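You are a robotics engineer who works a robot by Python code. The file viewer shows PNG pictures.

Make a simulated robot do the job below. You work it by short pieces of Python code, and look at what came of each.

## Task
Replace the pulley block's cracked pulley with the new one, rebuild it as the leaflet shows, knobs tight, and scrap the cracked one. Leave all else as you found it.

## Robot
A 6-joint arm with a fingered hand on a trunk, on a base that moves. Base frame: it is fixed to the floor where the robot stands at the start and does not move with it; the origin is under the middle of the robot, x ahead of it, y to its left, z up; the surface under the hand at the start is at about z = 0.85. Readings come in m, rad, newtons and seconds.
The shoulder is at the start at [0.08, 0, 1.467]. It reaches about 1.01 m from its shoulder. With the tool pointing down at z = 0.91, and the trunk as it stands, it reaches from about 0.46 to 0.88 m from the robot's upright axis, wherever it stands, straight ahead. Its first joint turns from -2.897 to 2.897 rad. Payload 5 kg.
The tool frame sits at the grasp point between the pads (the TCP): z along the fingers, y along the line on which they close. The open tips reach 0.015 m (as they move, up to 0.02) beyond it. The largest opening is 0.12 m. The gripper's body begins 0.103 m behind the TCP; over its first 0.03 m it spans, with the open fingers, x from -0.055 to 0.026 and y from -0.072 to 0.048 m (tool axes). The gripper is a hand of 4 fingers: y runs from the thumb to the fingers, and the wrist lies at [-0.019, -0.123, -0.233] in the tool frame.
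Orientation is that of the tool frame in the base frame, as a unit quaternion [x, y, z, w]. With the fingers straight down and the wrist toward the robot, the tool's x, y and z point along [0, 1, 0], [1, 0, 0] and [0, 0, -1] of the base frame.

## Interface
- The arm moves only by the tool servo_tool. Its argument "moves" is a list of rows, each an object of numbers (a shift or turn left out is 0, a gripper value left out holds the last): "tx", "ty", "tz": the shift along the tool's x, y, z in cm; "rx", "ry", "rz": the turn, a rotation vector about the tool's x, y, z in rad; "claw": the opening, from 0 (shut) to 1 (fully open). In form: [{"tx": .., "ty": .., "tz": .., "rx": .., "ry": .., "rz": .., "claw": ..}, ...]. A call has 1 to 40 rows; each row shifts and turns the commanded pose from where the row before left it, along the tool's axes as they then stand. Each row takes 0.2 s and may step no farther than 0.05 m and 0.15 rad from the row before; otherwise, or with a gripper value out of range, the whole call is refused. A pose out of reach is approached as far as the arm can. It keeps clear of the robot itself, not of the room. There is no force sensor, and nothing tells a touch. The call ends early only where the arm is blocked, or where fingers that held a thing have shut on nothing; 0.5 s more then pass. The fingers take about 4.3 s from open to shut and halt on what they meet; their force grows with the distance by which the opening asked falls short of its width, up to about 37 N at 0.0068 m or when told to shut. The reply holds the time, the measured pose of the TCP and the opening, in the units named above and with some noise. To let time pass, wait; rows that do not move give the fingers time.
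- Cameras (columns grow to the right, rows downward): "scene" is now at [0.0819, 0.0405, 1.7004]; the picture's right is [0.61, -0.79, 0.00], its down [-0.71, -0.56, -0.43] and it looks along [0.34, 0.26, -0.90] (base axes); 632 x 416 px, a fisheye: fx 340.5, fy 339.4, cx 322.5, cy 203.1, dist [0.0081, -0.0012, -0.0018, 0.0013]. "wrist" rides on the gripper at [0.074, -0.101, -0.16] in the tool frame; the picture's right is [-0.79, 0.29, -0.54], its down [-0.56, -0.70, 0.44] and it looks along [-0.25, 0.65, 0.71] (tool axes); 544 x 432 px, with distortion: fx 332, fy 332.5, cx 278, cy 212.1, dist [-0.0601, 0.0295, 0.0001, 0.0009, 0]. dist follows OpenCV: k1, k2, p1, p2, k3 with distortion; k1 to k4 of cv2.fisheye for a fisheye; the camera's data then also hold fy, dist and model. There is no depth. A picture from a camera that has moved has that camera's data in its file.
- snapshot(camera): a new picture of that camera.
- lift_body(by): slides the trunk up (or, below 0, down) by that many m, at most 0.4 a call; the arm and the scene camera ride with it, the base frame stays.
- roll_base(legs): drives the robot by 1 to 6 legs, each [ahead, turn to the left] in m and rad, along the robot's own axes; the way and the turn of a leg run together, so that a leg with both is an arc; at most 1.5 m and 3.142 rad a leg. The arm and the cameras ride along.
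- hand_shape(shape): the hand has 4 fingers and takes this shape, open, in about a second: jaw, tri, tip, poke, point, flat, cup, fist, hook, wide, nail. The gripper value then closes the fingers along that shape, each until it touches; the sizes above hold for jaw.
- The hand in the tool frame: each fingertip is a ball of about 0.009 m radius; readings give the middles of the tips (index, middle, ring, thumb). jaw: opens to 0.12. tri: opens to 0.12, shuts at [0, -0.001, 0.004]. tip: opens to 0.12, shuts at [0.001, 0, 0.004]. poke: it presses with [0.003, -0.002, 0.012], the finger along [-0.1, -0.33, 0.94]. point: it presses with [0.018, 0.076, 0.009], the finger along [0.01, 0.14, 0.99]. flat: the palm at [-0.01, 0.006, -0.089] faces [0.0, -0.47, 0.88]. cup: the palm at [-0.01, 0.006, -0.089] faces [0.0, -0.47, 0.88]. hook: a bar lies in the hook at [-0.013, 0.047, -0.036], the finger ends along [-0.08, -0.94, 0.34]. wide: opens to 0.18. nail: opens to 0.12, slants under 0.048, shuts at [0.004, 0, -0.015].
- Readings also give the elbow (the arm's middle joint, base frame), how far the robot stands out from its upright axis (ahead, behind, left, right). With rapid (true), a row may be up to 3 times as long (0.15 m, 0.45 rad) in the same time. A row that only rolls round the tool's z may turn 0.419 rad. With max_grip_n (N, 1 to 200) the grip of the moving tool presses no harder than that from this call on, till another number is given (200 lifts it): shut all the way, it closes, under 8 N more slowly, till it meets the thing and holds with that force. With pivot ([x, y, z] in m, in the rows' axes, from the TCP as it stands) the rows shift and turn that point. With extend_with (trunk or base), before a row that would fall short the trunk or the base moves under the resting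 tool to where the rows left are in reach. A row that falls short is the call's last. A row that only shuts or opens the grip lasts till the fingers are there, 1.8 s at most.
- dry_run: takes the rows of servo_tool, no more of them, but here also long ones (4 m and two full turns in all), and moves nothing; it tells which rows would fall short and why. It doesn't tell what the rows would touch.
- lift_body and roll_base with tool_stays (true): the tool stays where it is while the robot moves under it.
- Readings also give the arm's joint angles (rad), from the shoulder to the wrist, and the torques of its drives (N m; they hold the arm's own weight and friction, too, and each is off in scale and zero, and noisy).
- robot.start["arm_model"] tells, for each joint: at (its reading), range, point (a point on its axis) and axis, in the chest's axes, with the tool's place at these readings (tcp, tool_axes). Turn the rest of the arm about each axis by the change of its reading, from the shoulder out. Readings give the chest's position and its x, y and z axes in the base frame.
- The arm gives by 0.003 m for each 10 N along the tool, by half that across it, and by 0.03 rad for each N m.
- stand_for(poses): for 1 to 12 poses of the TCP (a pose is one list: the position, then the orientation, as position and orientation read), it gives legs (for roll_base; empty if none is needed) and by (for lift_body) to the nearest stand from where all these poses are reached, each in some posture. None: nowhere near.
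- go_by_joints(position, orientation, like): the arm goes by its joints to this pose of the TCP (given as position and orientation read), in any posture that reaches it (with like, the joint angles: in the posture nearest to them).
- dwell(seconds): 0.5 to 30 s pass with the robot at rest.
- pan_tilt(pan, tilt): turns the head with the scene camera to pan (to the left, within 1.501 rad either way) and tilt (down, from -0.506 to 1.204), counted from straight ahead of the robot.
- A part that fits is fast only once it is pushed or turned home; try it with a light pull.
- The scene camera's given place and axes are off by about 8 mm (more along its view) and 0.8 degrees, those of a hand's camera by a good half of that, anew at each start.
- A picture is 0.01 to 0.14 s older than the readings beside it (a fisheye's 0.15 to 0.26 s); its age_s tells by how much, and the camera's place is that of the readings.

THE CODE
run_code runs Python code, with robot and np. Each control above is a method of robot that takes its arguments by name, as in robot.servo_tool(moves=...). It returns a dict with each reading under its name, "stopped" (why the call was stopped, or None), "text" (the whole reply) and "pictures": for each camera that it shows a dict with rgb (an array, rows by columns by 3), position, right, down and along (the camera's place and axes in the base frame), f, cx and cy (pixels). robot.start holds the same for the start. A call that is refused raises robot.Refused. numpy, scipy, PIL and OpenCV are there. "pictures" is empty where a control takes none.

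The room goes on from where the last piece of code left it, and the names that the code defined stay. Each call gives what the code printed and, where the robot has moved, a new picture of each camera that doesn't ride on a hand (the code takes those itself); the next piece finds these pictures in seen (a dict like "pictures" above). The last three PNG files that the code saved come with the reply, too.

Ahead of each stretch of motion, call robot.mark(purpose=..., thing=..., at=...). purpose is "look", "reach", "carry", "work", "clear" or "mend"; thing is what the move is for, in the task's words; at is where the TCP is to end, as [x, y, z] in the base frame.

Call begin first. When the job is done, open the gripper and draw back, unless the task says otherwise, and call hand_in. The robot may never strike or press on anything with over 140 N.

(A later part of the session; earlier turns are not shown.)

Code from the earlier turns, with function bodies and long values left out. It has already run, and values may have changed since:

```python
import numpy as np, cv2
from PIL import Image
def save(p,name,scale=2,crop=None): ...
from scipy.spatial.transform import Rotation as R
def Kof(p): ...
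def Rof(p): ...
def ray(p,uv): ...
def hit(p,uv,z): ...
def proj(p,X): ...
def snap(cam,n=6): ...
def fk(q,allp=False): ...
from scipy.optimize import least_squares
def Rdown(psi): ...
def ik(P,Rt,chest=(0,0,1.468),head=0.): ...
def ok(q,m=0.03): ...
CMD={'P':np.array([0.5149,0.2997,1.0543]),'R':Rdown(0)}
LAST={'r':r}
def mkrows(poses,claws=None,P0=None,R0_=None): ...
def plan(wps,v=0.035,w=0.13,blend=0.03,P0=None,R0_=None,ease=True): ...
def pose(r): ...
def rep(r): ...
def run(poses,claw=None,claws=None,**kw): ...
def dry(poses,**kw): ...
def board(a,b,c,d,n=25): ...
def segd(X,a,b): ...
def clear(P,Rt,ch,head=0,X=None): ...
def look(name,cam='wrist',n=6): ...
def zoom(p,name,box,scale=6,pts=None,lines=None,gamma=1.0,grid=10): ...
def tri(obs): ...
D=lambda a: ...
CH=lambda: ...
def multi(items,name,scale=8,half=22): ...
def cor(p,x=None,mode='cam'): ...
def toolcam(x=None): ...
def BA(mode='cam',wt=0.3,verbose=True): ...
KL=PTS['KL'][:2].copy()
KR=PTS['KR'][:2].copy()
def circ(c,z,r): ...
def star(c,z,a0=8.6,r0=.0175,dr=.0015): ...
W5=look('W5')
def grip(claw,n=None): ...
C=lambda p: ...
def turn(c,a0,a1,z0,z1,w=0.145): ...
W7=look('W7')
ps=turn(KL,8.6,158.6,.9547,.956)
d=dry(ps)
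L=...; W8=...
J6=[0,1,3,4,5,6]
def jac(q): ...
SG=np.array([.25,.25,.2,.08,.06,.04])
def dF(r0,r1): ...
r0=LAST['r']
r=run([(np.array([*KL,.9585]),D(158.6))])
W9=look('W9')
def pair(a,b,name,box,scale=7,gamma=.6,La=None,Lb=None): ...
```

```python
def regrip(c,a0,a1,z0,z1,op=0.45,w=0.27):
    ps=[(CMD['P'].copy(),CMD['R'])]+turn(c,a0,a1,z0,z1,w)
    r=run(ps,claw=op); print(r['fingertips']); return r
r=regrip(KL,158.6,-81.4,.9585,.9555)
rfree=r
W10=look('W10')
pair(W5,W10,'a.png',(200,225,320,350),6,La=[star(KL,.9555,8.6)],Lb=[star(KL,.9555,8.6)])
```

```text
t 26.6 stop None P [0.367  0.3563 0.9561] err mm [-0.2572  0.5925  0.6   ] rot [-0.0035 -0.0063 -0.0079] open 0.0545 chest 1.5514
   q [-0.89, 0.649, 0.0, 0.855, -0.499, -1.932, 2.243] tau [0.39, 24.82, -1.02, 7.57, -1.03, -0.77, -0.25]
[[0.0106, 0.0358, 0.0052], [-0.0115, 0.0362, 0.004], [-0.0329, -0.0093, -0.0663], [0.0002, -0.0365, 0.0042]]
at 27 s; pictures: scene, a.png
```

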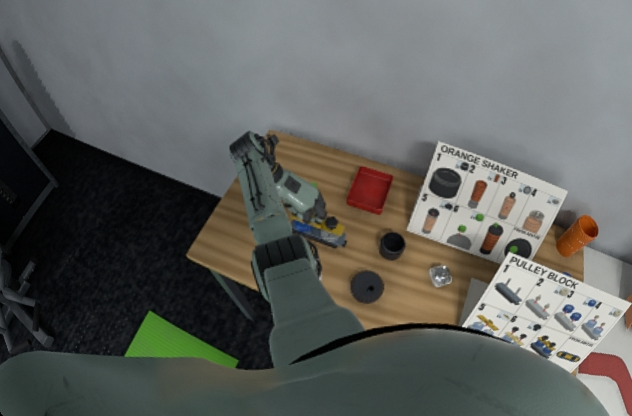

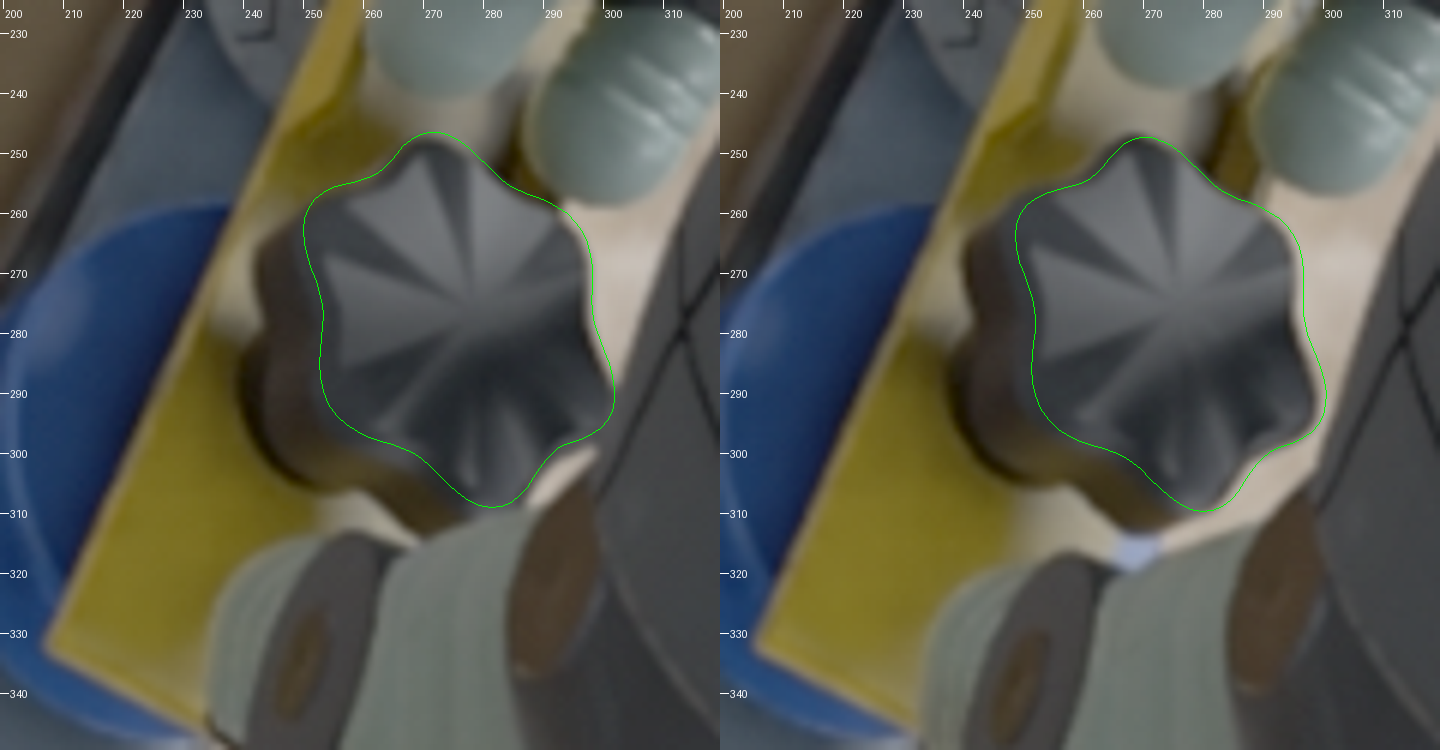

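```python
r=grip(0,20); print(dF(rfree,r))
r=run(turn(KL,-81.4,158.6,.9555,.9592,w=.2)); print(r['fingertips'],dF(r0,r))
W11=look('W11')
pair(W9,W11,'a.png',(200,225,320,350),6,La=[star(KL,.96,8.6)],Lb=[star(KL,.96,8.6)])
```

```text
t 28.7 stop None P [0.3669 0.3568 0.9562] err mm [-0.3572  1.0925  0.7   ] rot [-0.0037 -0.0043 -0.0039] open 0.03 chest 1.5514
   q [-0.888, 0.651, 0.0, 0.852, -0.497, -1.932, 2.239] tau [0.8, 24.36, -0.65, 6.76, -1.33, -0.88, -0.13]
   tips [[0.0107, 0.0242, 0.0045], [-0.0116, 0.0226, 0.0039], [-0.0334, -0.0078, -0.0728], [-0.0002, -0.0243, 0.0032]]
[ 0.59 -1.21 -0.61 -0.09]
t 33.5 stop None P [0.368  0.3572 0.9585] err mm [ 0.7428  1.4925 -0.7   ] rot [0.0072 0.0001 0.0009] open 0.0292 chest 1.5514
   q [-0.541, 0.763, 0.0, 0.648, 0.517, -1.808, -2.211] tau [-0.41, 27.6, -0.91, 6.62, 1.64, -2.3, 0.0]
[[0.0122, 0.0234, 0.0049], [-0.0125, 0.0226, 0.0041], [-0.0333, -0.0047, -0.0775], [-0.0002, -0.0243, 0.0032]] [-0.74  0.22  1.41 -0.06]
at 34 s; pictures: scene, a.png
```

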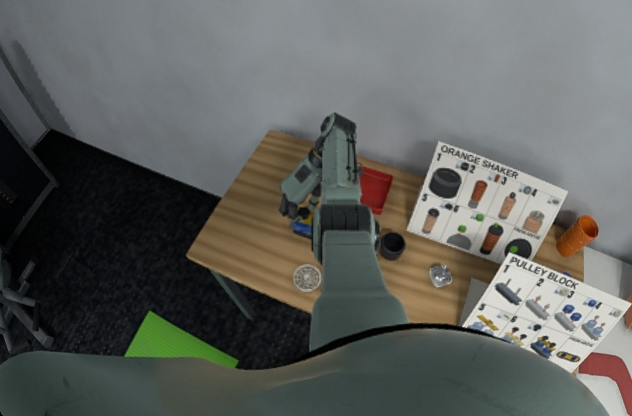

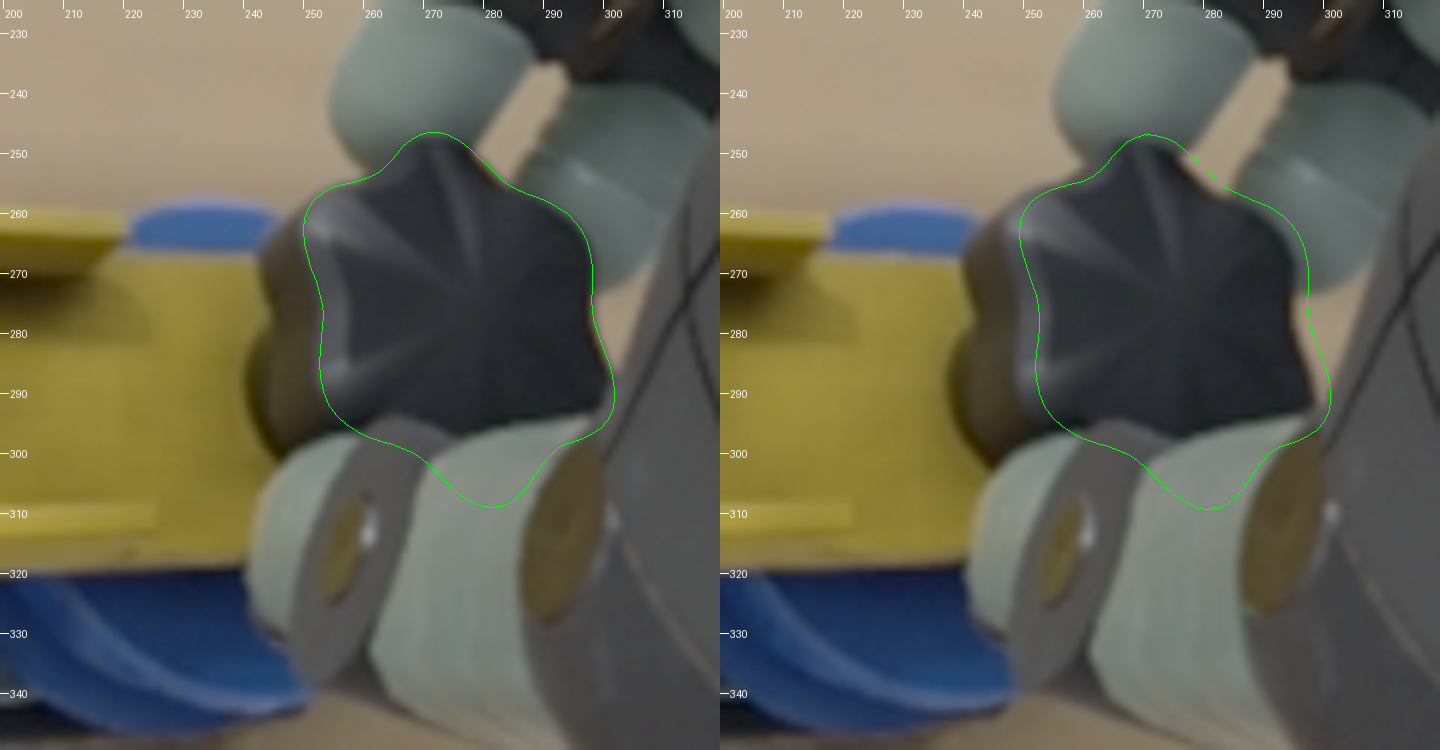

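```python
r0=LAST['r']
r=run([(np.array([*KL,.9617]),D(158.6))]); print(r['fingertips'],dF(r0,r))
W12=look('W12')
pair(W11,W12,'a.png',(200,225,320,350),6,La=[star(KL,.9575,8.6)],Lb=[star(KL,.96,8.6)])
def shift(a,b,box):
    x0,y0,x1,y1=box; g=lambda p:cv2.GaussianBlur(p['rgb'].astype(np.float32).mean(2),(0,0),.7)
    M=np.array([[1,0,x0],[0,1,y0]],np.float32)
    cc,M=cv2.findTransformECC(g(a)[y0:y1,x0:x1],g(b),M,cv2.MOTION_TRANSLATION,(3,200,1e-6),None,1)
    return np.round(M[:,2]-[x0,y0],2)
print('knob',shift(W11,W12,(243,255,285,290)),'plate',shift(W11,W12,(160,250,235,345)))
print('knob',shift(W9,W11,(243,255,285,290)),'plate',shift(W9,W11,(160,250,235,345)))
```

```text
t 33.9 stop None P [0.368  0.3572 0.9588] err mm [ 0.7428  1.4925 -2.9   ] rot [0.0044 0.0006 0.0009] open 0.0291 chest 1.5514
   q [-0.541, 0.763, 0.0, 0.651, 0.517, -1.81, -2.21] tau [-0.55, 28.97, -0.85, 8.21, 1.87, -2.74, 0.05]
[[0.0122, 0.0234, 0.0049], [-0.0125, 0.0226, 0.0041], [-0.0333, -0.0047, -0.0775], [-0.0002, -0.0243, 0.0032]] [-0.2  -0.35  3.82  0.03]
knob [-0.1  0.2] plate [0.11 0.17]
knob [-2.95  0.24] plate [-3.2  -0.22]
at 34 s; pictures: scene, a.png
```

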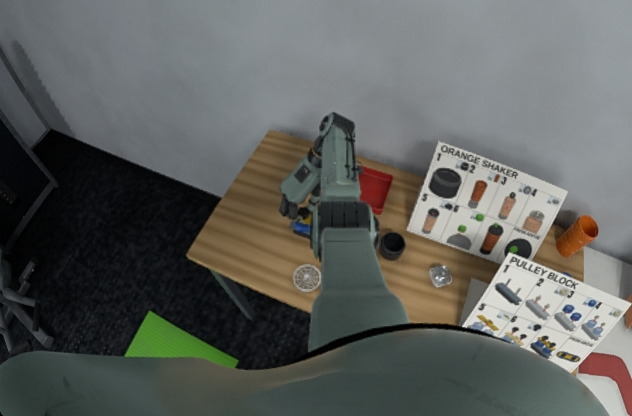

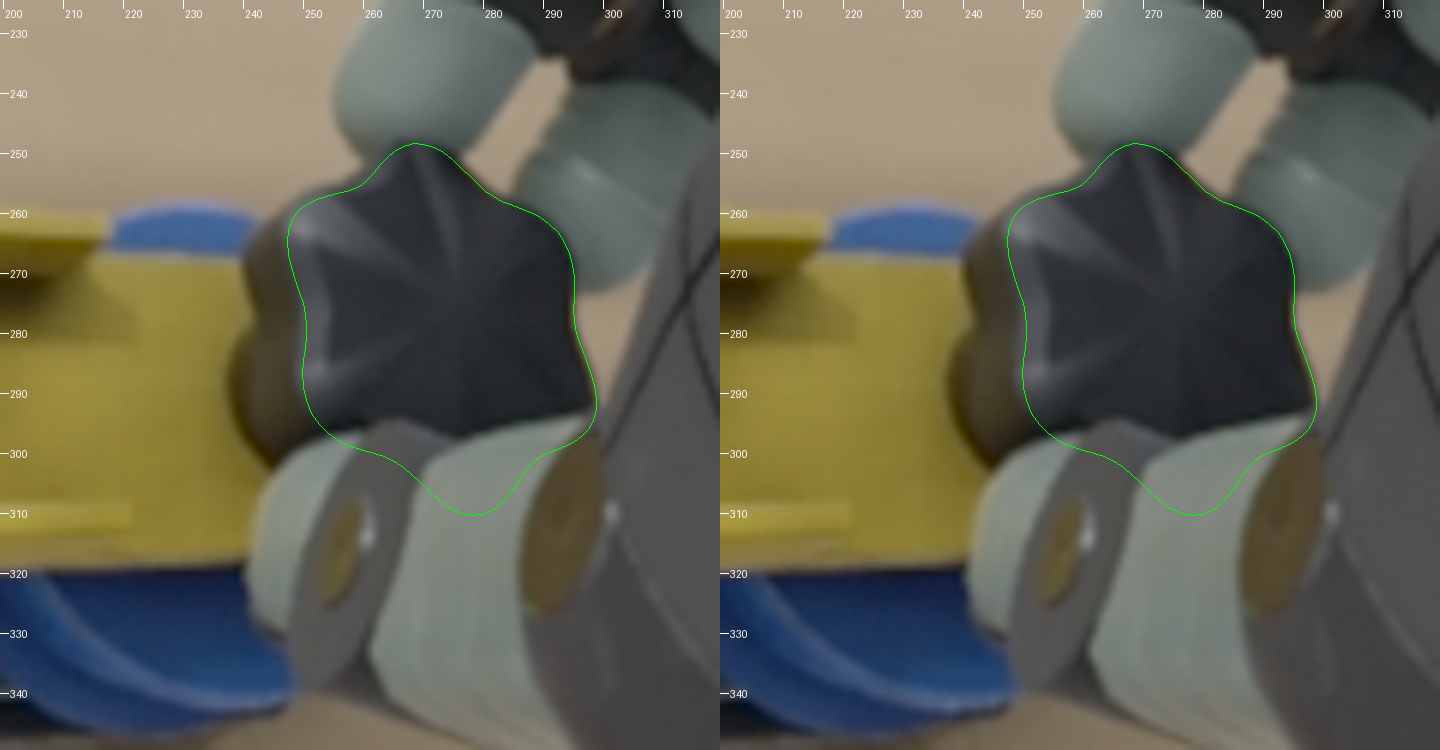

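```python
W13=look('W13')
print('knob',shift(W11,W13,(243,255,285,290)),'plate',shift(W11,W13,(160,250,235,345)))
print(W11['position'],W12['position'],W13['position'])
print('W5->W10 knob',shift(W5,W10,(243,255,298,300)),'plate',shift(W5,W10,(195,300,228,345)))
for z in (.9555,.9565): print(proj(C(W5),[*KL,z]))
```

```text
knob [-0.12  0.17] plate [0.1  0.18]
[0.4351 0.2515 1.1162] [0.435  0.2517 1.1166] [0.435  0.2517 1.1166]
W5->W10 knob [-2.35 -0.81] plate [-1.73 -0.44]
[276.8401 276.5705]
[277.7657 276.0462]
at 34 s; pictures: none, as the robot has not moved
```

```python
def stroke_off(c,a0,a1,z0,pull=.003,rise=.0008):
    ps=turn(c,a0,a1,z0,z0+rise,w=.2)
    for k,f in zip((-3,-2,-1),(.33,.67,1)): ps[k][0][2]+=pull*f
    return ps
r=regrip(KL,158.6,-81.4,.9595,.9555); rfree=r
W14=look('W14')
print('W10->W14 knob',shift(W10,W14,(243,255,298,300)),'plate',shift(W10,W14,(195,300,228,345)))
r=grip(0,22); print(dF(rfree,r))
r=run(stroke_off(KL,-81.4,158.6,.9555)); print(r['fingertips'],dF(r0,r))
W15=look('W15')
print('knob',shift(W11,W15,(243,255,285,290)),'plate',shift(W11,W15,(160,250,235,345)))
pair(W11,W15,'a.png',(200,225,320,350),6,La=[star(KL,.9575,8.6)],Lb=[star(KL,.96,8.6)])
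```

```text
t 39.1 stop None P [0.3663 0.3557 0.9577] err mm [-0.9572 -0.0075  2.2   ] rot [-0.0017 -0.0041 -0.01  ] open 0.0543 chest 1.5496
   q [-0.887, 0.649, 0.0, 0.86, -0.499, -1.937, 2.238] tau [0.62, 24.28, -0.65, 7.14, -0.99, -0.8, -0.23]
[[0.0119, 0.0343, 0.0049], [-0.0113, 0.0357, 0.0037], [-0.0328, -0.0073, -0.0646], [0.0, -0.037, 0.0024]]
W10->W14 knob [-0.58  0.93] plate [-1.23  1.44]
t 41.0 stop None P [0.3666 0.356  0.9574] err mm [-0.6572  0.2925  1.9   ] rot [-0.004  -0.0003 -0.0079] open 0.03 chest 1.5496
   q [-0.887, 0.651, 0.0, 0.855, -0.497, -1.936, 2.234] tau [0.06, 24.68, -0.75, 7.01, -0.88, -0.92, -0.23]
   tips [[0.0119, 0.0236, 0.0055], [-0.0119, 0.0218, 0.0036], [-0.0336, -0.008, -0.0712], [0.0, -0.024, 0.0031]]
[-0.78  0.41  0.66 -0.03]
t 45.9 stop None P [0.367  0.3564 0.9584] err mm [-0.2572  0.6925 -0.9   ] rot [ 0.0044  0.0006 -0.0035] open 0.0274 chest 1.5506
   q [-0.543, 0.757, 0.0, 0.661, 0.517, -1.813, -2.203] tau [1.36, 24.64, -0.59, 6.21, 0.48, -1.66, -0.09]
[[0.0122, 0.022, 0.0051], [-0.0119, 0.0218, 0.0036], [-0.0331, -0.0051, -0.0782], [-0.0004, -0.0255, 0.0029]] [ 2.41 -1.96 -5.66  0.02]
knob [0.76 2.19] plate [0.42 2.63]
at 46 s; pictures: scene, a.png
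```

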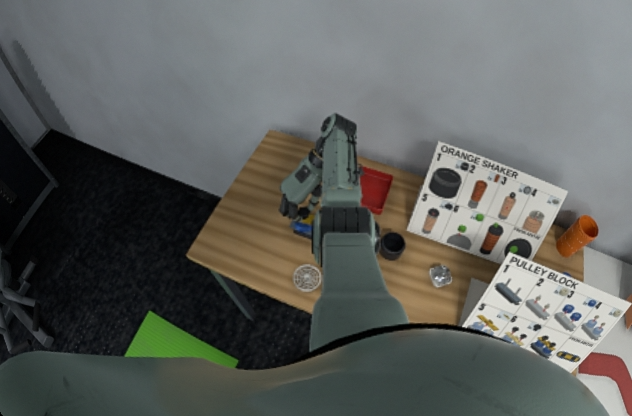

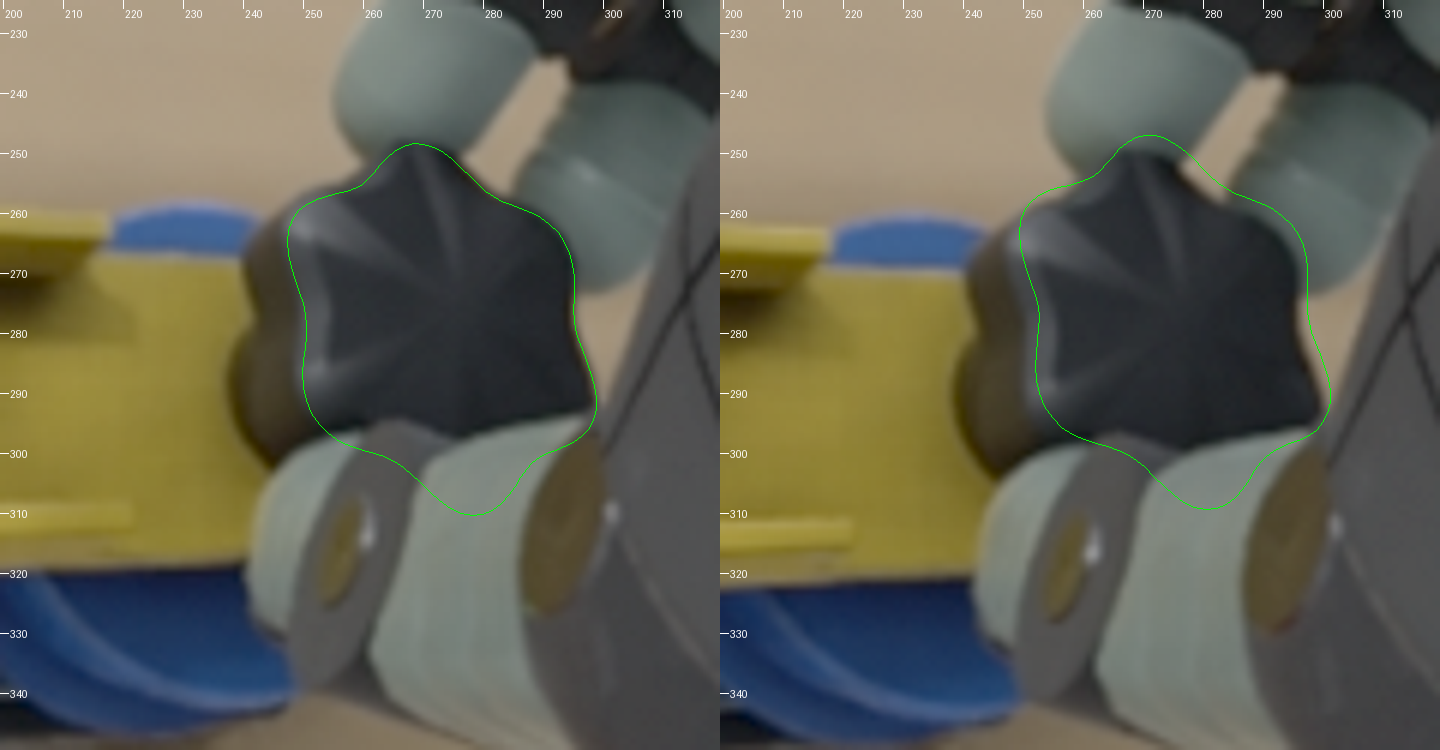

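```python
r0=LAST['r']
r=run([(np.array([*KL,.9613]),D(158.6)),(np.array([*KL,.9633]),D(158.6))]); print(r['fingertips'],dF(r0,r))
W16=look('W16')
print('knob',shift(W15,W16,(243,255,285,290)),'plate',shift(W15,W16,(160,250,235,345)))
pair(W15,W16,'a.png',(200,225,320,350),6)
```

```text
t 46.4 stop None P [0.3671 0.3566 0.9589] err mm [-0.1572  0.8925 -4.4   ] rot [-0.0006  0.0044  0.0009] open 0.0271 chest 1.5508
   q [-0.543, 0.761, 0.0, 0.658, 0.517, -1.819, -2.203] tau [1.67, 29.94, -1.02, 9.52, 1.39, -2.41, 0.09]
[[0.0122, 0.022, 0.0051], [-0.0119, 0.0218, 0.0036], [-0.0331, -0.0051, -0.0782], [-0.0004, -0.0255, 0.0029]] [ 0.38  0.14 10.29 -0.1 ]
knob [-0.61  0.27] plate [-0.44  0.21]
at 46 s; pictures: scene, a.png
```

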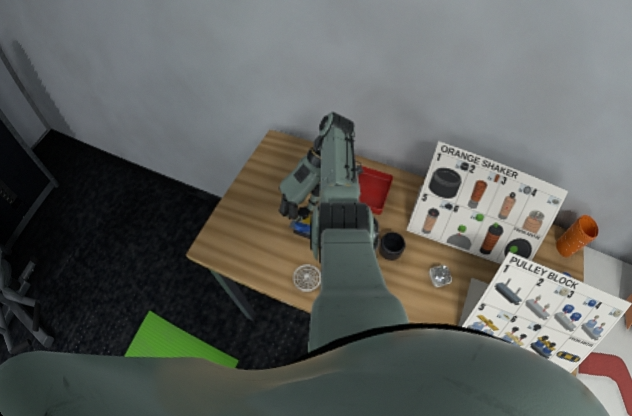

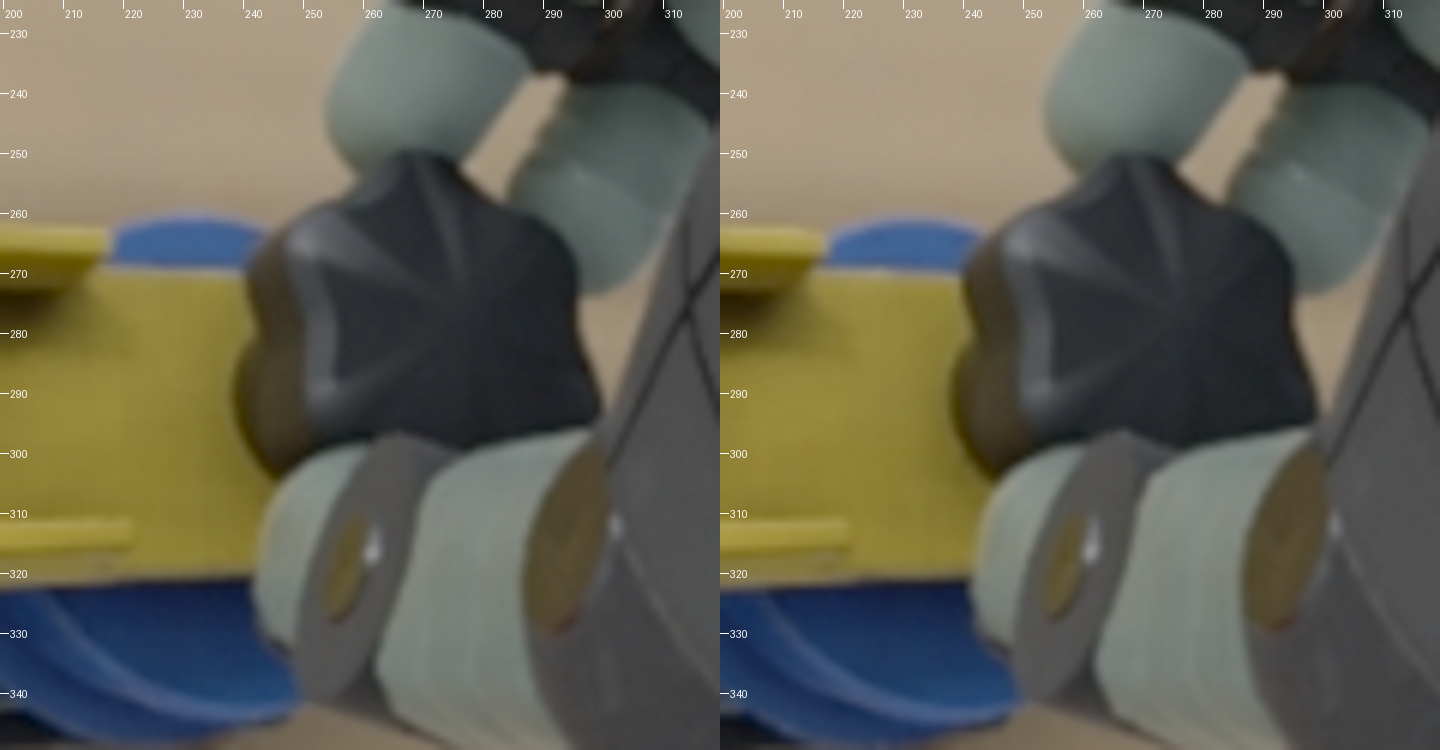

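```python
def moved(p,d):
    q=dict(p); Rr=R.from_rotvec(d[3:6]).as_matrix(); P=p['T'][0]
    q['position']=P+Rr@(p['position']-P)+d[:3]; q['right'],q['down'],q['along']=(Rr@Rof(p)).T; q['T']=(P+d[:3],Rr@p['T'][1]); return q
def rise(a,b,patches,kp):
    A=C(a); Xs=[];us=[]
    for box,z in patches+[kp]:
        c=np.array([(box[0]+box[2])/2,(box[1]+box[3])/2]); Xs.append(hit(A,c,z)); us.append(c+shift(a,b,box))
    Xs=np.array(Xs); us=np.array(us)
    def f(d):
        X=Xs.copy(); X[-1,2]+=d[6]; return (proj(moved(A,d),X)-us).ravel()
    s=least_squares(f,np.zeros(7),x_scale=.001); print('hand',s.x[:6],'knob rise mm',round(s.x[6]*1000,2),'res',np.abs(s.fun).max().round(2))
pa=[((75,230,165,305),.955),((65,110,175,200),.86),((160,250,235,275),.935),((15,245,60,275),.926),((2,315,60,370),.89),((185,325,240,355),.89)]
for b in (W9,W11,W12,W15,W16): rise(W8,b,pa,((243,255,285,290),.953))
```

```text
hand [ 0.0001  0.0001  0.0002 -0.0023  0.0007 -0.0003] knob rise mm 0.04 res 0.11
hand [ 0.0005  0.0009  0.0037  0.0022 -0.0025  0.0072] knob rise mm 1.24 res 0.24
hand [ 0.0005  0.0008  0.0038  0.0004 -0.0025  0.0068] knob rise mm 1.15 res 0.24
hand [-0.0007  0.0003  0.0046  0.0017 -0.0041  0.0052] knob rise mm 1.96 res 0.59
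hand [-0.0007  0.0004  0.005  -0.0026 -0.0001  0.007 ] knob rise mm 1.82 res 0.6
at 46 s; pictures: none, as the robot has not moved
```

```python
def off_stroke(c,a0,a1,zg,first=False):
    if not first:
        r=regrip(c,a1,a0,zg+.001,zg)
    r=grip(0,22); zm=r['position'][2]
    ps=stroke_off(c,a0,a1,zg,pull=.004+np.clip(zm-zg,0,.002),rise=.001)
    r=run(ps); print('   rose mm',round((r['position'][2]-zm)*1000,1),'asked',round((CMD['P'][2]-zm)*1000,1),r['fingertips'])
    return r
r=off_stroke(KL,-81.4,158.6,.9562)
W17=look('W17'); rise(W8,W17,pa,((243,255,285,290),.953))
pair(W16,W17,'a.png',(200,225,320,350),6)
```

```text
t 51.6 stop None P [0.3677 0.3554 0.9562] err mm [ 0.4428 -0.3075  0.    ] rot [-0.0035 -0.0063 -0.0019] open 0.0553 chest 1.5508
   q [-0.888, 0.646, 0.0, 0.862, -0.503, -1.934, 2.232] tau [0.97, 24.52, -1.01, 7.06, -0.96, -0.78, -0.26]
[[0.0123, 0.0361, 0.004], [-0.0111, 0.0357, 0.0035], [-0.0333, -0.0086, -0.0657], [0.0005, -0.0373, 0.0031]]
t 53.7 stop None P [0.3676 0.3557 0.9567] err mm [ 0.3428 -0.0075  0.5   ] rot [-0.0038 -0.0023  0.0021] open 0.0286 chest 1.5508
   q [-0.888, 0.646, 0.0, 0.864, -0.501, -1.934, 2.225] tau [0.55, 24.08, -1.08, 7.51, -1.15, -0.89, -0.15]
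   tips [[0.0107, 0.0224, 0.0059], [-0.0109, 0.0219, 0.0049], [-0.033, -0.0079, -0.0723], [0.0, -0.0259, 0.0026]]
t 58.5 stop None P [0.3671 0.3577 0.9573] err mm [-0.1572  1.9925 -4.4   ] rot [0.0022 0.0039 0.0009] open 0.0291 chest 1.5508
   q [-0.541, 0.761, 0.0, 0.654, 0.518, -1.813, -2.206] tau [1.18, 26.88, -0.68, 8.58, 1.11, -2.26, 0.09]
   rose mm 0.6 asked 5.0 [[0.0109, 0.0228, 0.0045], [-0.0119, 0.0214, 0.005], [-0.0334, -0.0049, -0.0768], [0.0006, -0.0248, 0.0033]]
hand [-0.0003  0.0008  0.0042  0.0012 -0.0006  0.0031] knob rise mm 2.99 res 0.46
at 58 s; pictures: scene, a.png
```

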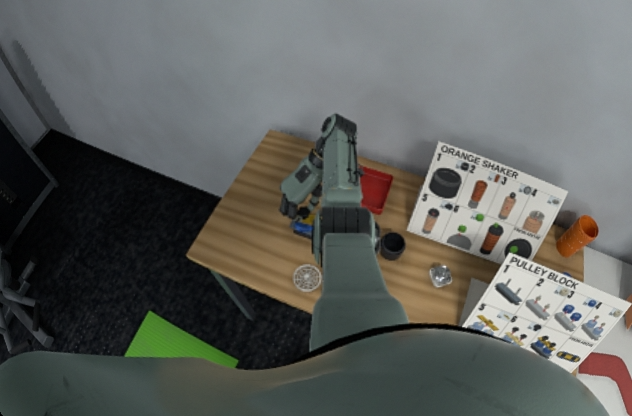

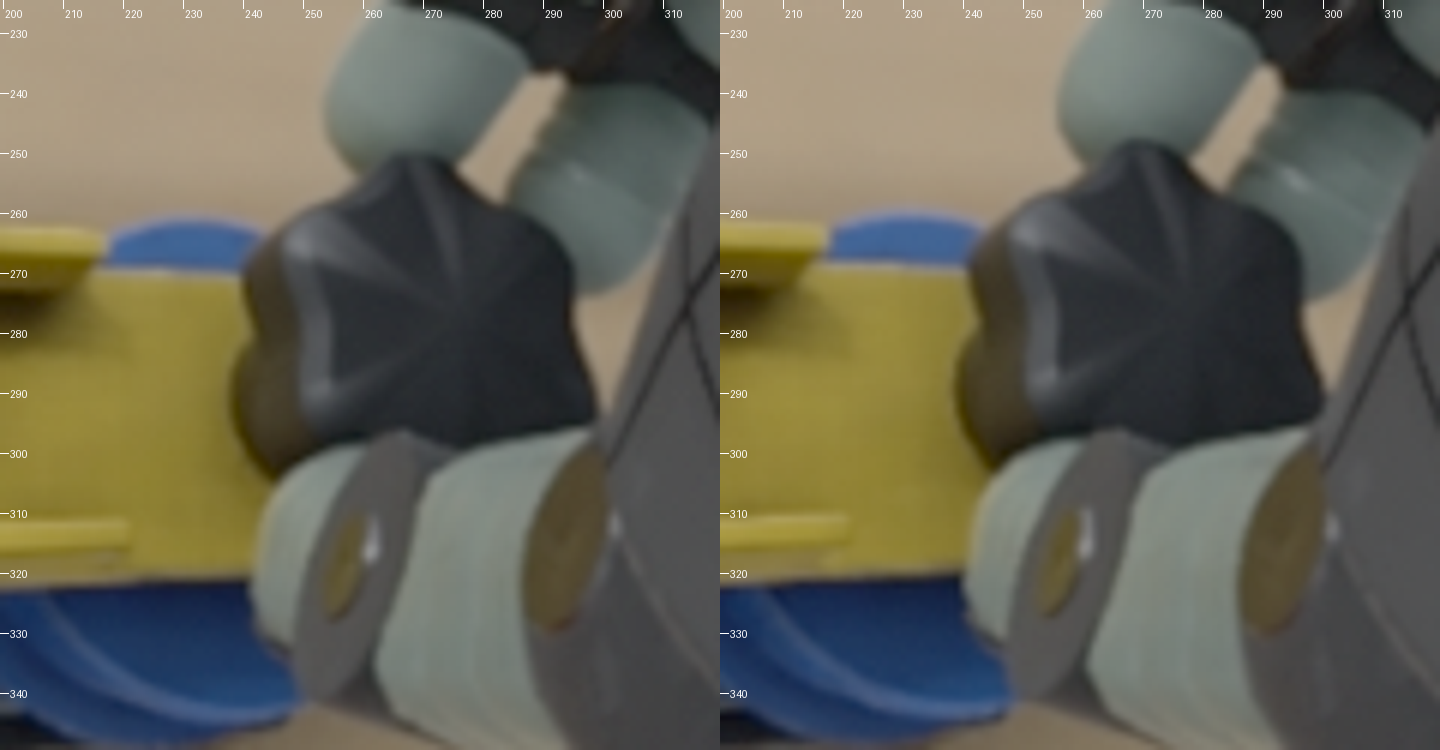

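```python
r=off_stroke(KL,-81.4,158.6,.9572)
W18=look('W18'); rise(W8,W18,pa,((243,255,285,290),.953))
pair(W17,W18,'a.png',(200,225,320,350),6)
```

```text
t 63.6 stop None P [0.3674 0.3566 0.9573] err mm [0.1428 0.8925 0.1   ] rot [ 0.0005 -0.006  -0.0039] open 0.0549 chest 1.5505
   q [-0.888, 0.642, 0.0, 0.869, -0.501, -1.932, 2.236] tau [1.04, 24.69, -0.82, 7.47, -0.95, -0.75, -0.19]
[[0.012, 0.0346, 0.0045], [-0.0113, 0.0361, 0.0037], [-0.0331, -0.009, -0.0662], [-0.0004, -0.0367, 0.0034]]
t 65.7 stop None P [0.3673 0.3569 0.9574] err mm [0.0428 1.1925 0.2   ] rot [-0.0018 -0.0021  0.0021] open 0.0316 chest 1.5514
   q [-0.888, 0.646, 0.0, 0.862, -0.499, -1.93, 2.231] tau [1.12, 25.35, -1.25, 7.72, -1.67, -0.51, -0.01]
   tips [[0.0107, 0.0234, 0.0036], [-0.0107, 0.0217, 0.0043], [-0.0329, -0.0077, -0.0729], [0.0, -0.0249, 0.0024]]
t 70.5 stop None P [0.3679 0.3573 0.9587] err mm [ 0.6428  1.5925 -3.7   ] rot [0.0038 0.005  0.0065] open 0.0284 chest 1.5509
   q [-0.543, 0.764, 0.0, 0.648, 0.517, -1.812, -2.213] tau [1.35, 26.21, -1.01, 6.27, 0.88, -2.62, 0.05]
   rose mm 1.3 asked 5.0 [[0.0111, 0.0224, 0.0048], [-0.0107, 0.0217, 0.0043], [-0.0336, -0.0056, -0.0777], [-0.001, -0.0249, 0.0027]]
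hand [-0.0006  0.0009  0.0034 -0.0003 -0.0009  0.0117] knob rise mm 3.2 res 0.58
at 71 s; pictures: scene, a.png
```

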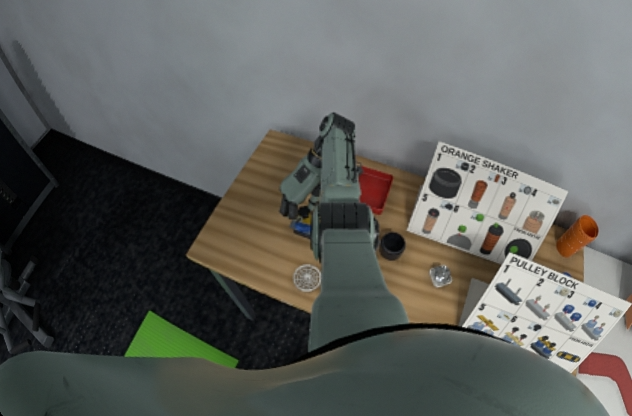

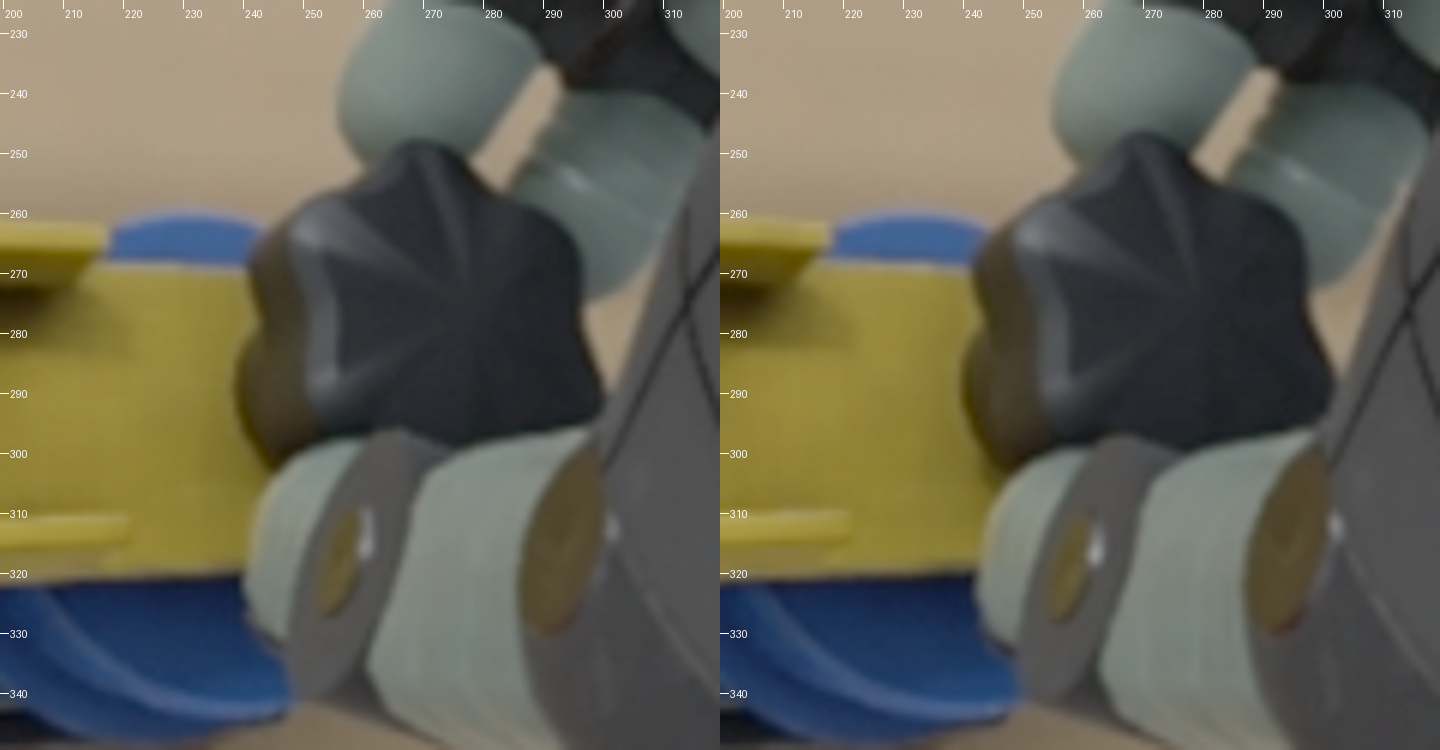

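```python
r0=LAST['r']
r=run([(CMD['P']+[0,0,.002],D(158.6)),(CMD['P']+[0,0,.004],D(158.6))]); print(r['fingertips'],dF(r0,r))
W19=look('W19'); rise(W18,W19,pa,((243,255,285,290),.953))
pair(W18,W19,'a.png',(200,225,320,350),6)
```

```text
t 71.2 stop None P [0.3677 0.3571 0.9591] err mm [ 0.4428  1.3925 -7.3   ] rot [0.0022 0.0039 0.0081] open 0.0276 chest 1.5502
   q [-0.543, 0.759, 0.0, 0.658, 0.517, -1.819, -2.21] tau [0.49, 29.22, -0.85, 8.43, 1.49, -3.29, 0.31]
[[0.0114, 0.0216, 0.0038], [-0.0122, 0.0222, 0.0047], [-0.0336, -0.0056, -0.0777], [-0.001, -0.0249, 0.0027]] [-0.89  0.16  6.87 -0.16]
hand [-0.0003 -0.0003  0.0006 -0.      0.001   0.0017] knob rise mm -0.1 res 0.13
at 71 s; pictures: scene, a.png
```

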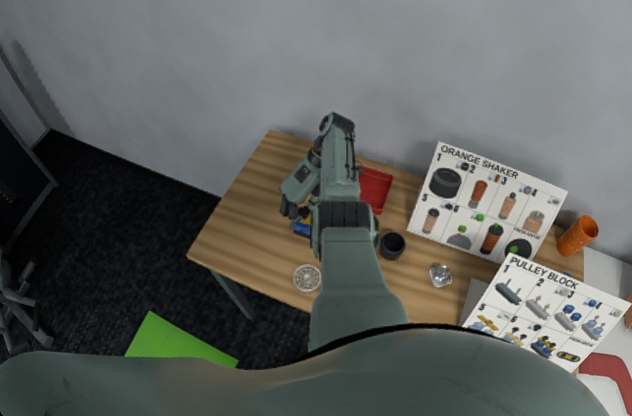

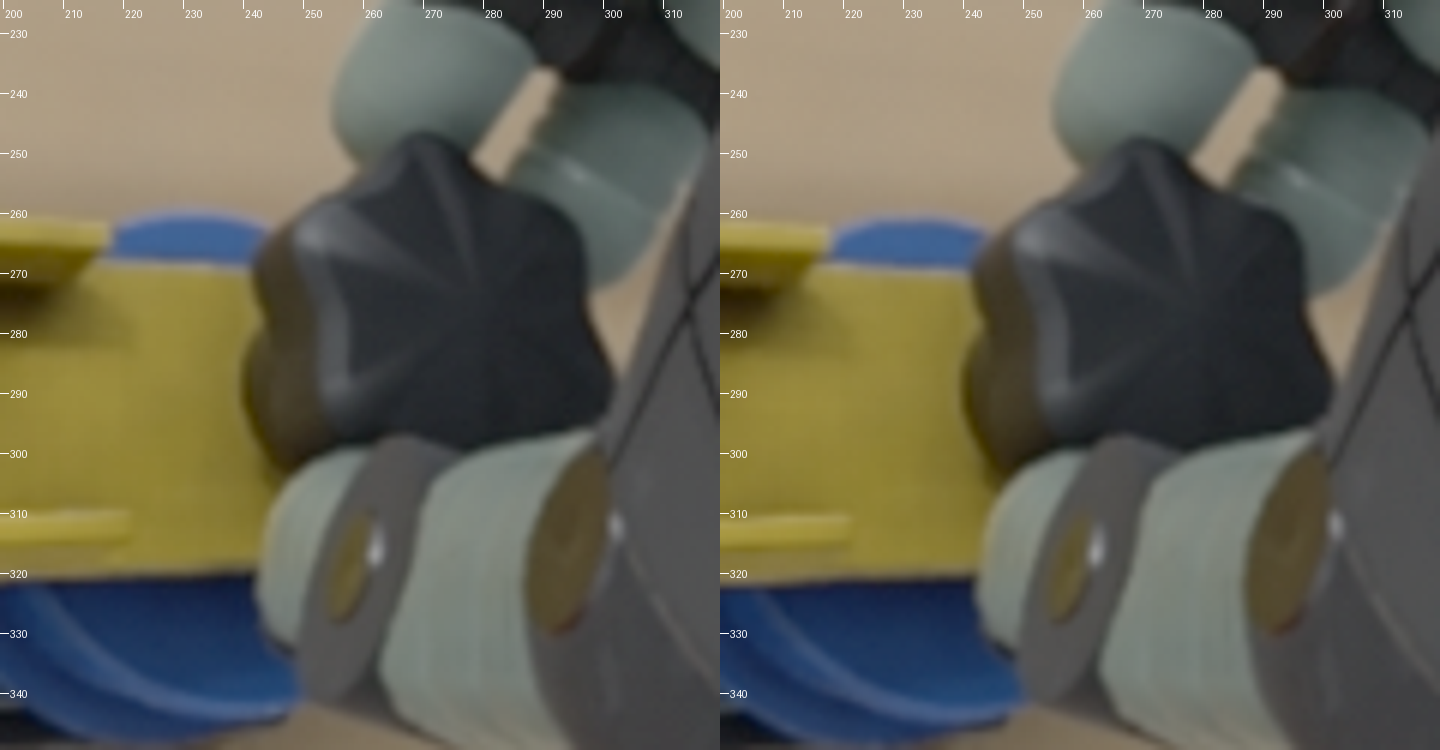

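```python
seq=[W9,W12,W16,W17,W18,W19]
for a,b in zip(seq[:-1],seq[1:]): rise(a,b,pa,((243,255,285,290),.953))
pair(W9,W19,'a.png',(225,235,305,315),10,gamma=.45)
```

```text
hand [ 0.0004  0.0007  0.0037  0.0029 -0.0034  0.007 ] knob rise mm 1.13 res 0.23
hand [-0.0011 -0.0004  0.0012 -0.0031  0.0026 -0.0002] knob rise mm 0.74 res 0.37
hand [ 0.0003  0.0004 -0.0008  0.004  -0.0007 -0.0038] knob rise mm 1.39 res 0.13
hand [-0.0002  0.0001 -0.0008 -0.0023 -0.0001  0.0079] knob rise mm 0.52 res 0.32
hand [-0.0003 -0.0003  0.0006 -0.      0.001   0.0017] knob rise mm -0.1 res 0.13
at 71 s; pictures: a.png
```

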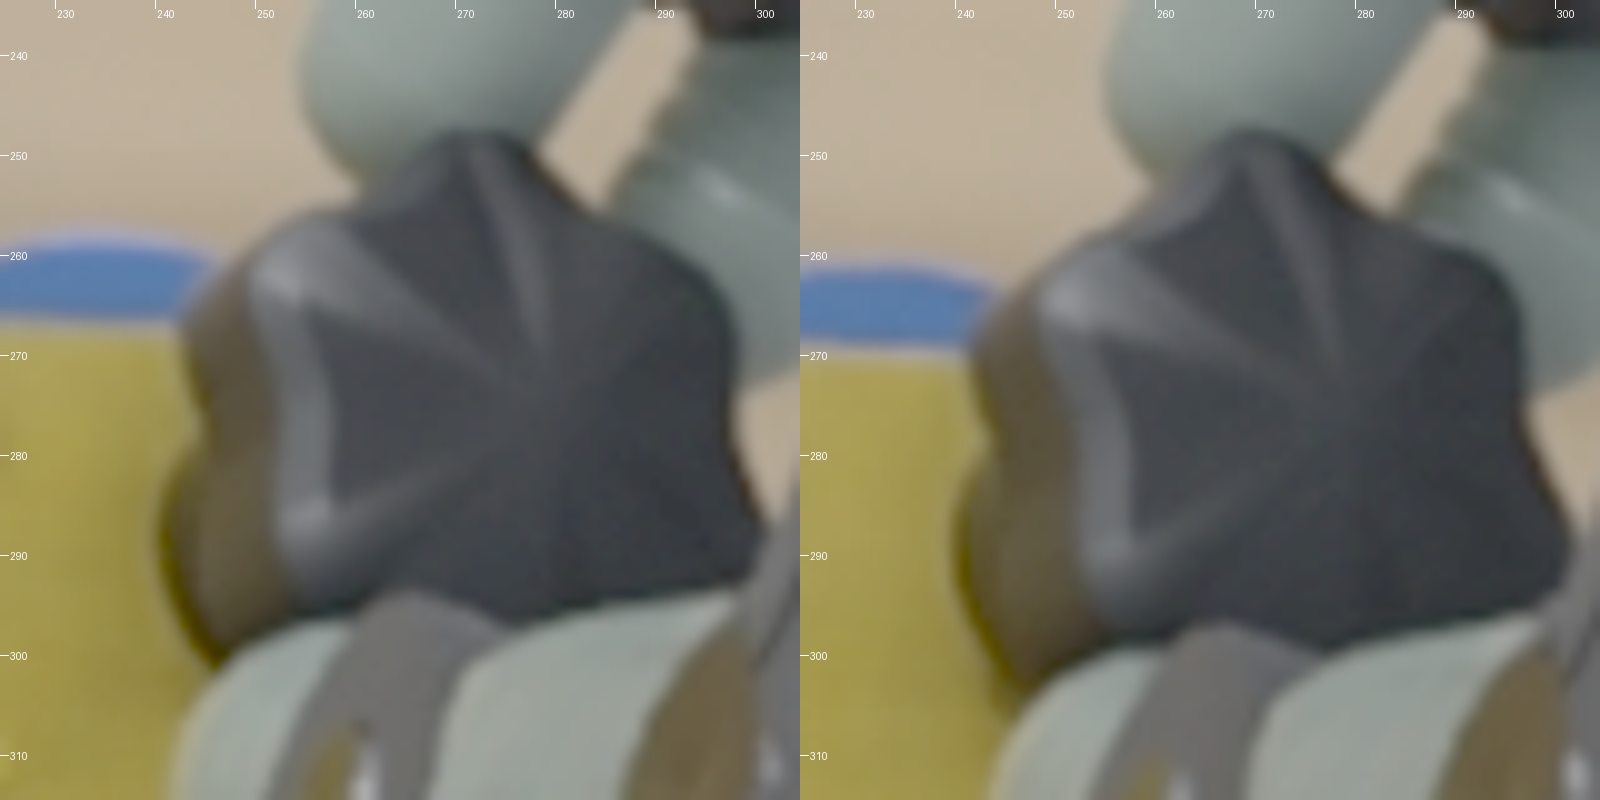

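```python
def off_stroke(c,a0,a1,zg,first=False,pull=.007):
    if not first:
        r=regrip(c,a1,a0,zg+.002,zg)
    r=grip(0,22); zm=r['position'][2]
    ps=stroke_off(c,a0,a1,zg,pull=pull,rise=.0009)
    r=run(ps); print('   rose mm',round((r['position'][2]-zm)*1000,1),'asked',round((CMD['P'][2]-zm)*1000,1),r['fingertips'])
    return r
r=off_stroke(KL,-81.4,158.6,.958)
W20=look('W20'); rise(W19,W20,pa,((243,255,285,290),.953))
pair(W19,W20,'a.png',(200,225,320,350),6)
```

```text
t 76.4 stop None P [0.368  0.3558 0.9566] err mm [ 0.7428  0.0925 -1.4   ] rot [ 0.0021 -0.0018 -0.0019] open 0.0549 chest 1.5507
   q [-0.887, 0.648, 0.0, 0.862, -0.497, -1.932, 2.231] tau [-0.27, 23.97, -0.45, 7.37, -1.01, -0.71, -0.16]
[[0.0113, 0.0365, 0.0053], [-0.0118, 0.0365, 0.0035], [-0.0328, -0.0089, -0.066], [0.0002, -0.0372, 0.0033]]
t 78.5 stop None P [0.3677 0.3558 0.9565] err mm [ 0.4428  0.0925 -1.5   ] rot [0.002  0.0001 0.0021] open 0.0309 chest 1.5507
   q [-0.887, 0.646, 0.0, 0.864, -0.496, -1.932, 2.227] tau [0.06, 23.91, -0.96, 8.25, -1.2, -0.73, -0.33]
   tips [[0.0122, 0.0228, 0.0043], [-0.0128, 0.0224, 0.0039], [-0.0325, -0.0074, -0.0726], [0.0, -0.0243, 0.003]]
Traceback (most recent call last):
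  File "code32", line 9, in <module>
    r=off_stroke(KL,-81.4,158.6,.958)
  File "code32", line 7, in off_stroke
    r=run(ps); print('   rose mm',round((r['position'][2]-zm)*1000,1),'asked',round((CMD['P'][2]-zm)*1000,1),r['fingertips'])
  File "code6", line 46, in run
    r=robot.servo_tool(moves=mkrows(ps,claws[k:k+40]),**kw)
Refused: row 20 steps farther than a row can; nothing moved
at 78 s; pictures: scene
```

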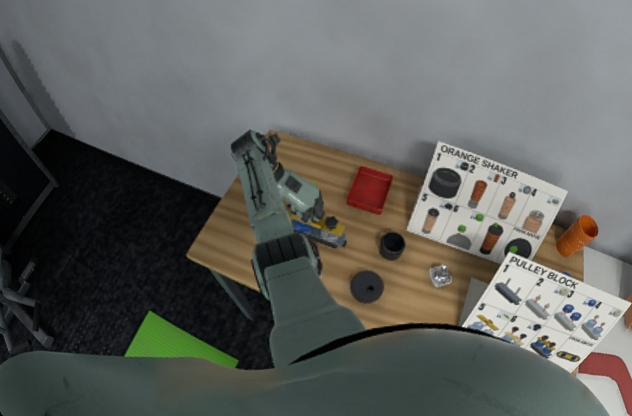

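```python
def stroke_off(c,a0,a1,z0,pull=.007,rise=.0009):
    ps=turn(c,a0,a1,z0,z0+rise,w=.2)
    ps[-2][0][2]+=.0012; ps[-1][0][2]+=pull*.55
    ps.append((np.array([c[0],c[1],z0+rise+pull]),D(a1)))
    return ps
zm=LAST['r']['position'][2]
r=run(stroke_off(KL,-81.4,158.6,.958)); print('rose',r['position'][2]-zm,r['fingertips'])
W20=look('W20'); 
pair(W19,W20,'a.png',(200,225,320,350),6)
rise(W19,W20,pa,((243,255,285,290),.953))
```

```text
t 83.5 stop None P [0.3678 0.3551 0.9628] err mm [ 0.5428 -0.6075 -3.1   ] rot [ 0.      0.     -0.0035] open 0.0273 chest 1.5509
   q [-0.541, 0.752, 0.0, 0.682, 0.517, -1.827, -2.194] tau [-0.03, 26.45, -0.44, 6.52, 1.03, -0.71, -0.15]
rose 0.006299999999999972 [[0.0112, 0.0219, 0.0047], [-0.0128, 0.0224, 0.0039], [-0.0326, -0.0052, -0.0768], [0.0, -0.0243, 0.003]]
hand [ 0.0009 -0.0025  0.0059  0.0021 -0.0054 -0.0125] knob rise mm 4.2 res 1.38
at 84 s; pictures: scene, a.png
```

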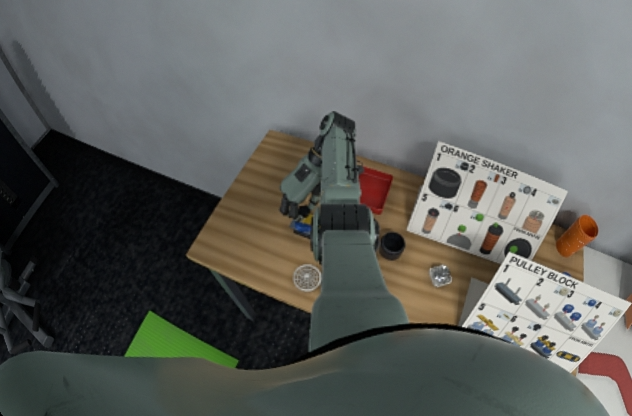

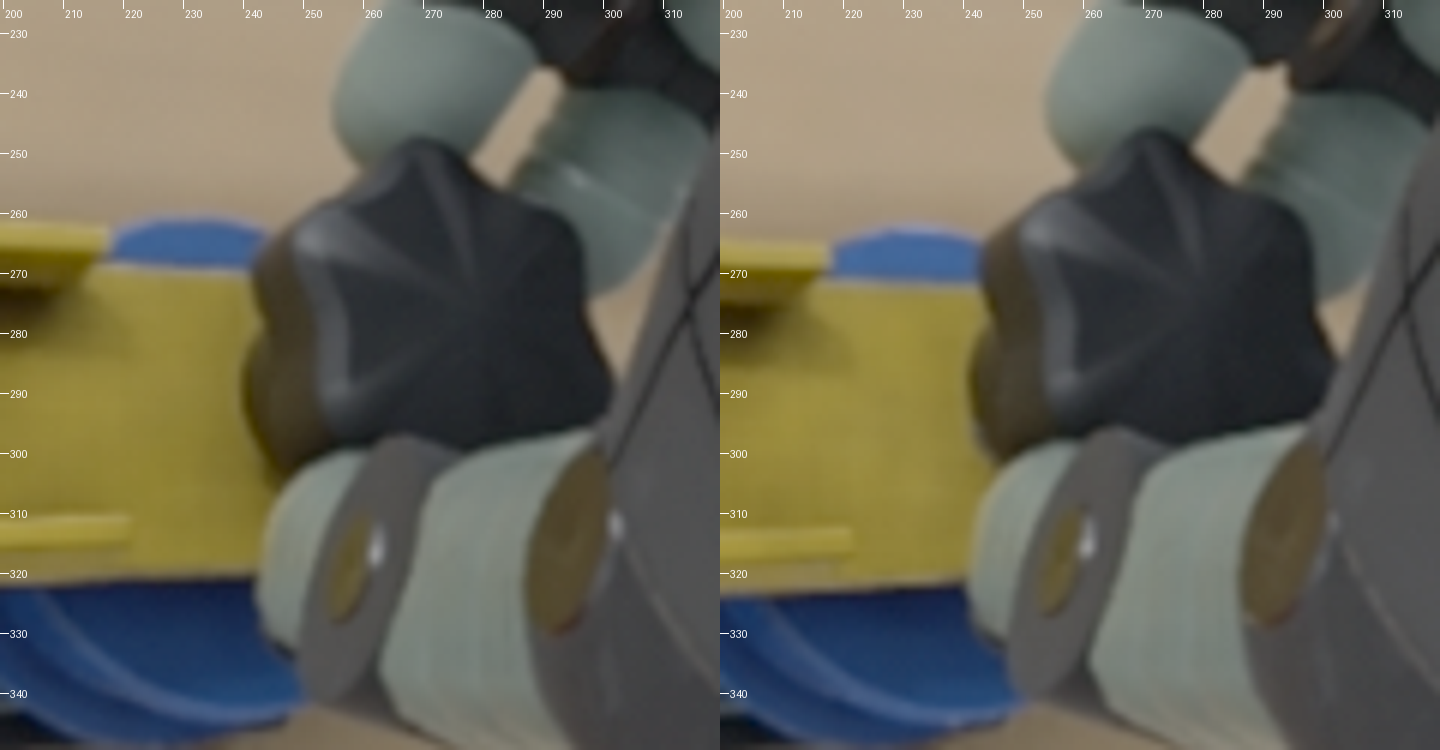

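```python
SPL=np.array([0.345,0.505])
robot.mark(purpose='carry',thing='left knob, to the table',at=[*SPL,0.876])
ps=plan([((*KL,.992),D(158.6)),((0.356,0.43,.985),D(110))],v=[.012,.03],blend=.015); dry(ps+plan([((*SPL,.95),D(80)),((*SPL,.884),D(60))],P0=ps[-1][0],R0_=ps[-1][1]))
r=run(ps); print(r['fingertips'])
W21=look('W21'); save(W21,'w.png',2.5)
```

```text
every row is in reach
fingertips at the last pose, as now bent (base frame): [[0.346, 0.53, 0.877], [0.367, 0.518, 0.878], [0.371, 0.484, 0.959], [0.333, 0.483, 0.879]]
t 85.9 stop None P [0.3569 0.4296 0.9829] err mm [ 0.9 -0.4 -2.1] rot [-0.0023  0.0016 -0.0053] open 0.0278 chest 1.5509
   q [-0.595, 0.508, 0.0, 1.185, 0.623, -1.524, -1.297] tau [0.16, 23.05, -0.93, 8.84, 1.49, 0.41, -0.21]
[[0.0109, 0.022, 0.0045], [-0.0114, 0.0225, 0.004], [-0.0326, -0.0052, -0.0768], [0.0007, -0.0255, 0.0028]]
at 86 s; pictures: scene, w.png
```

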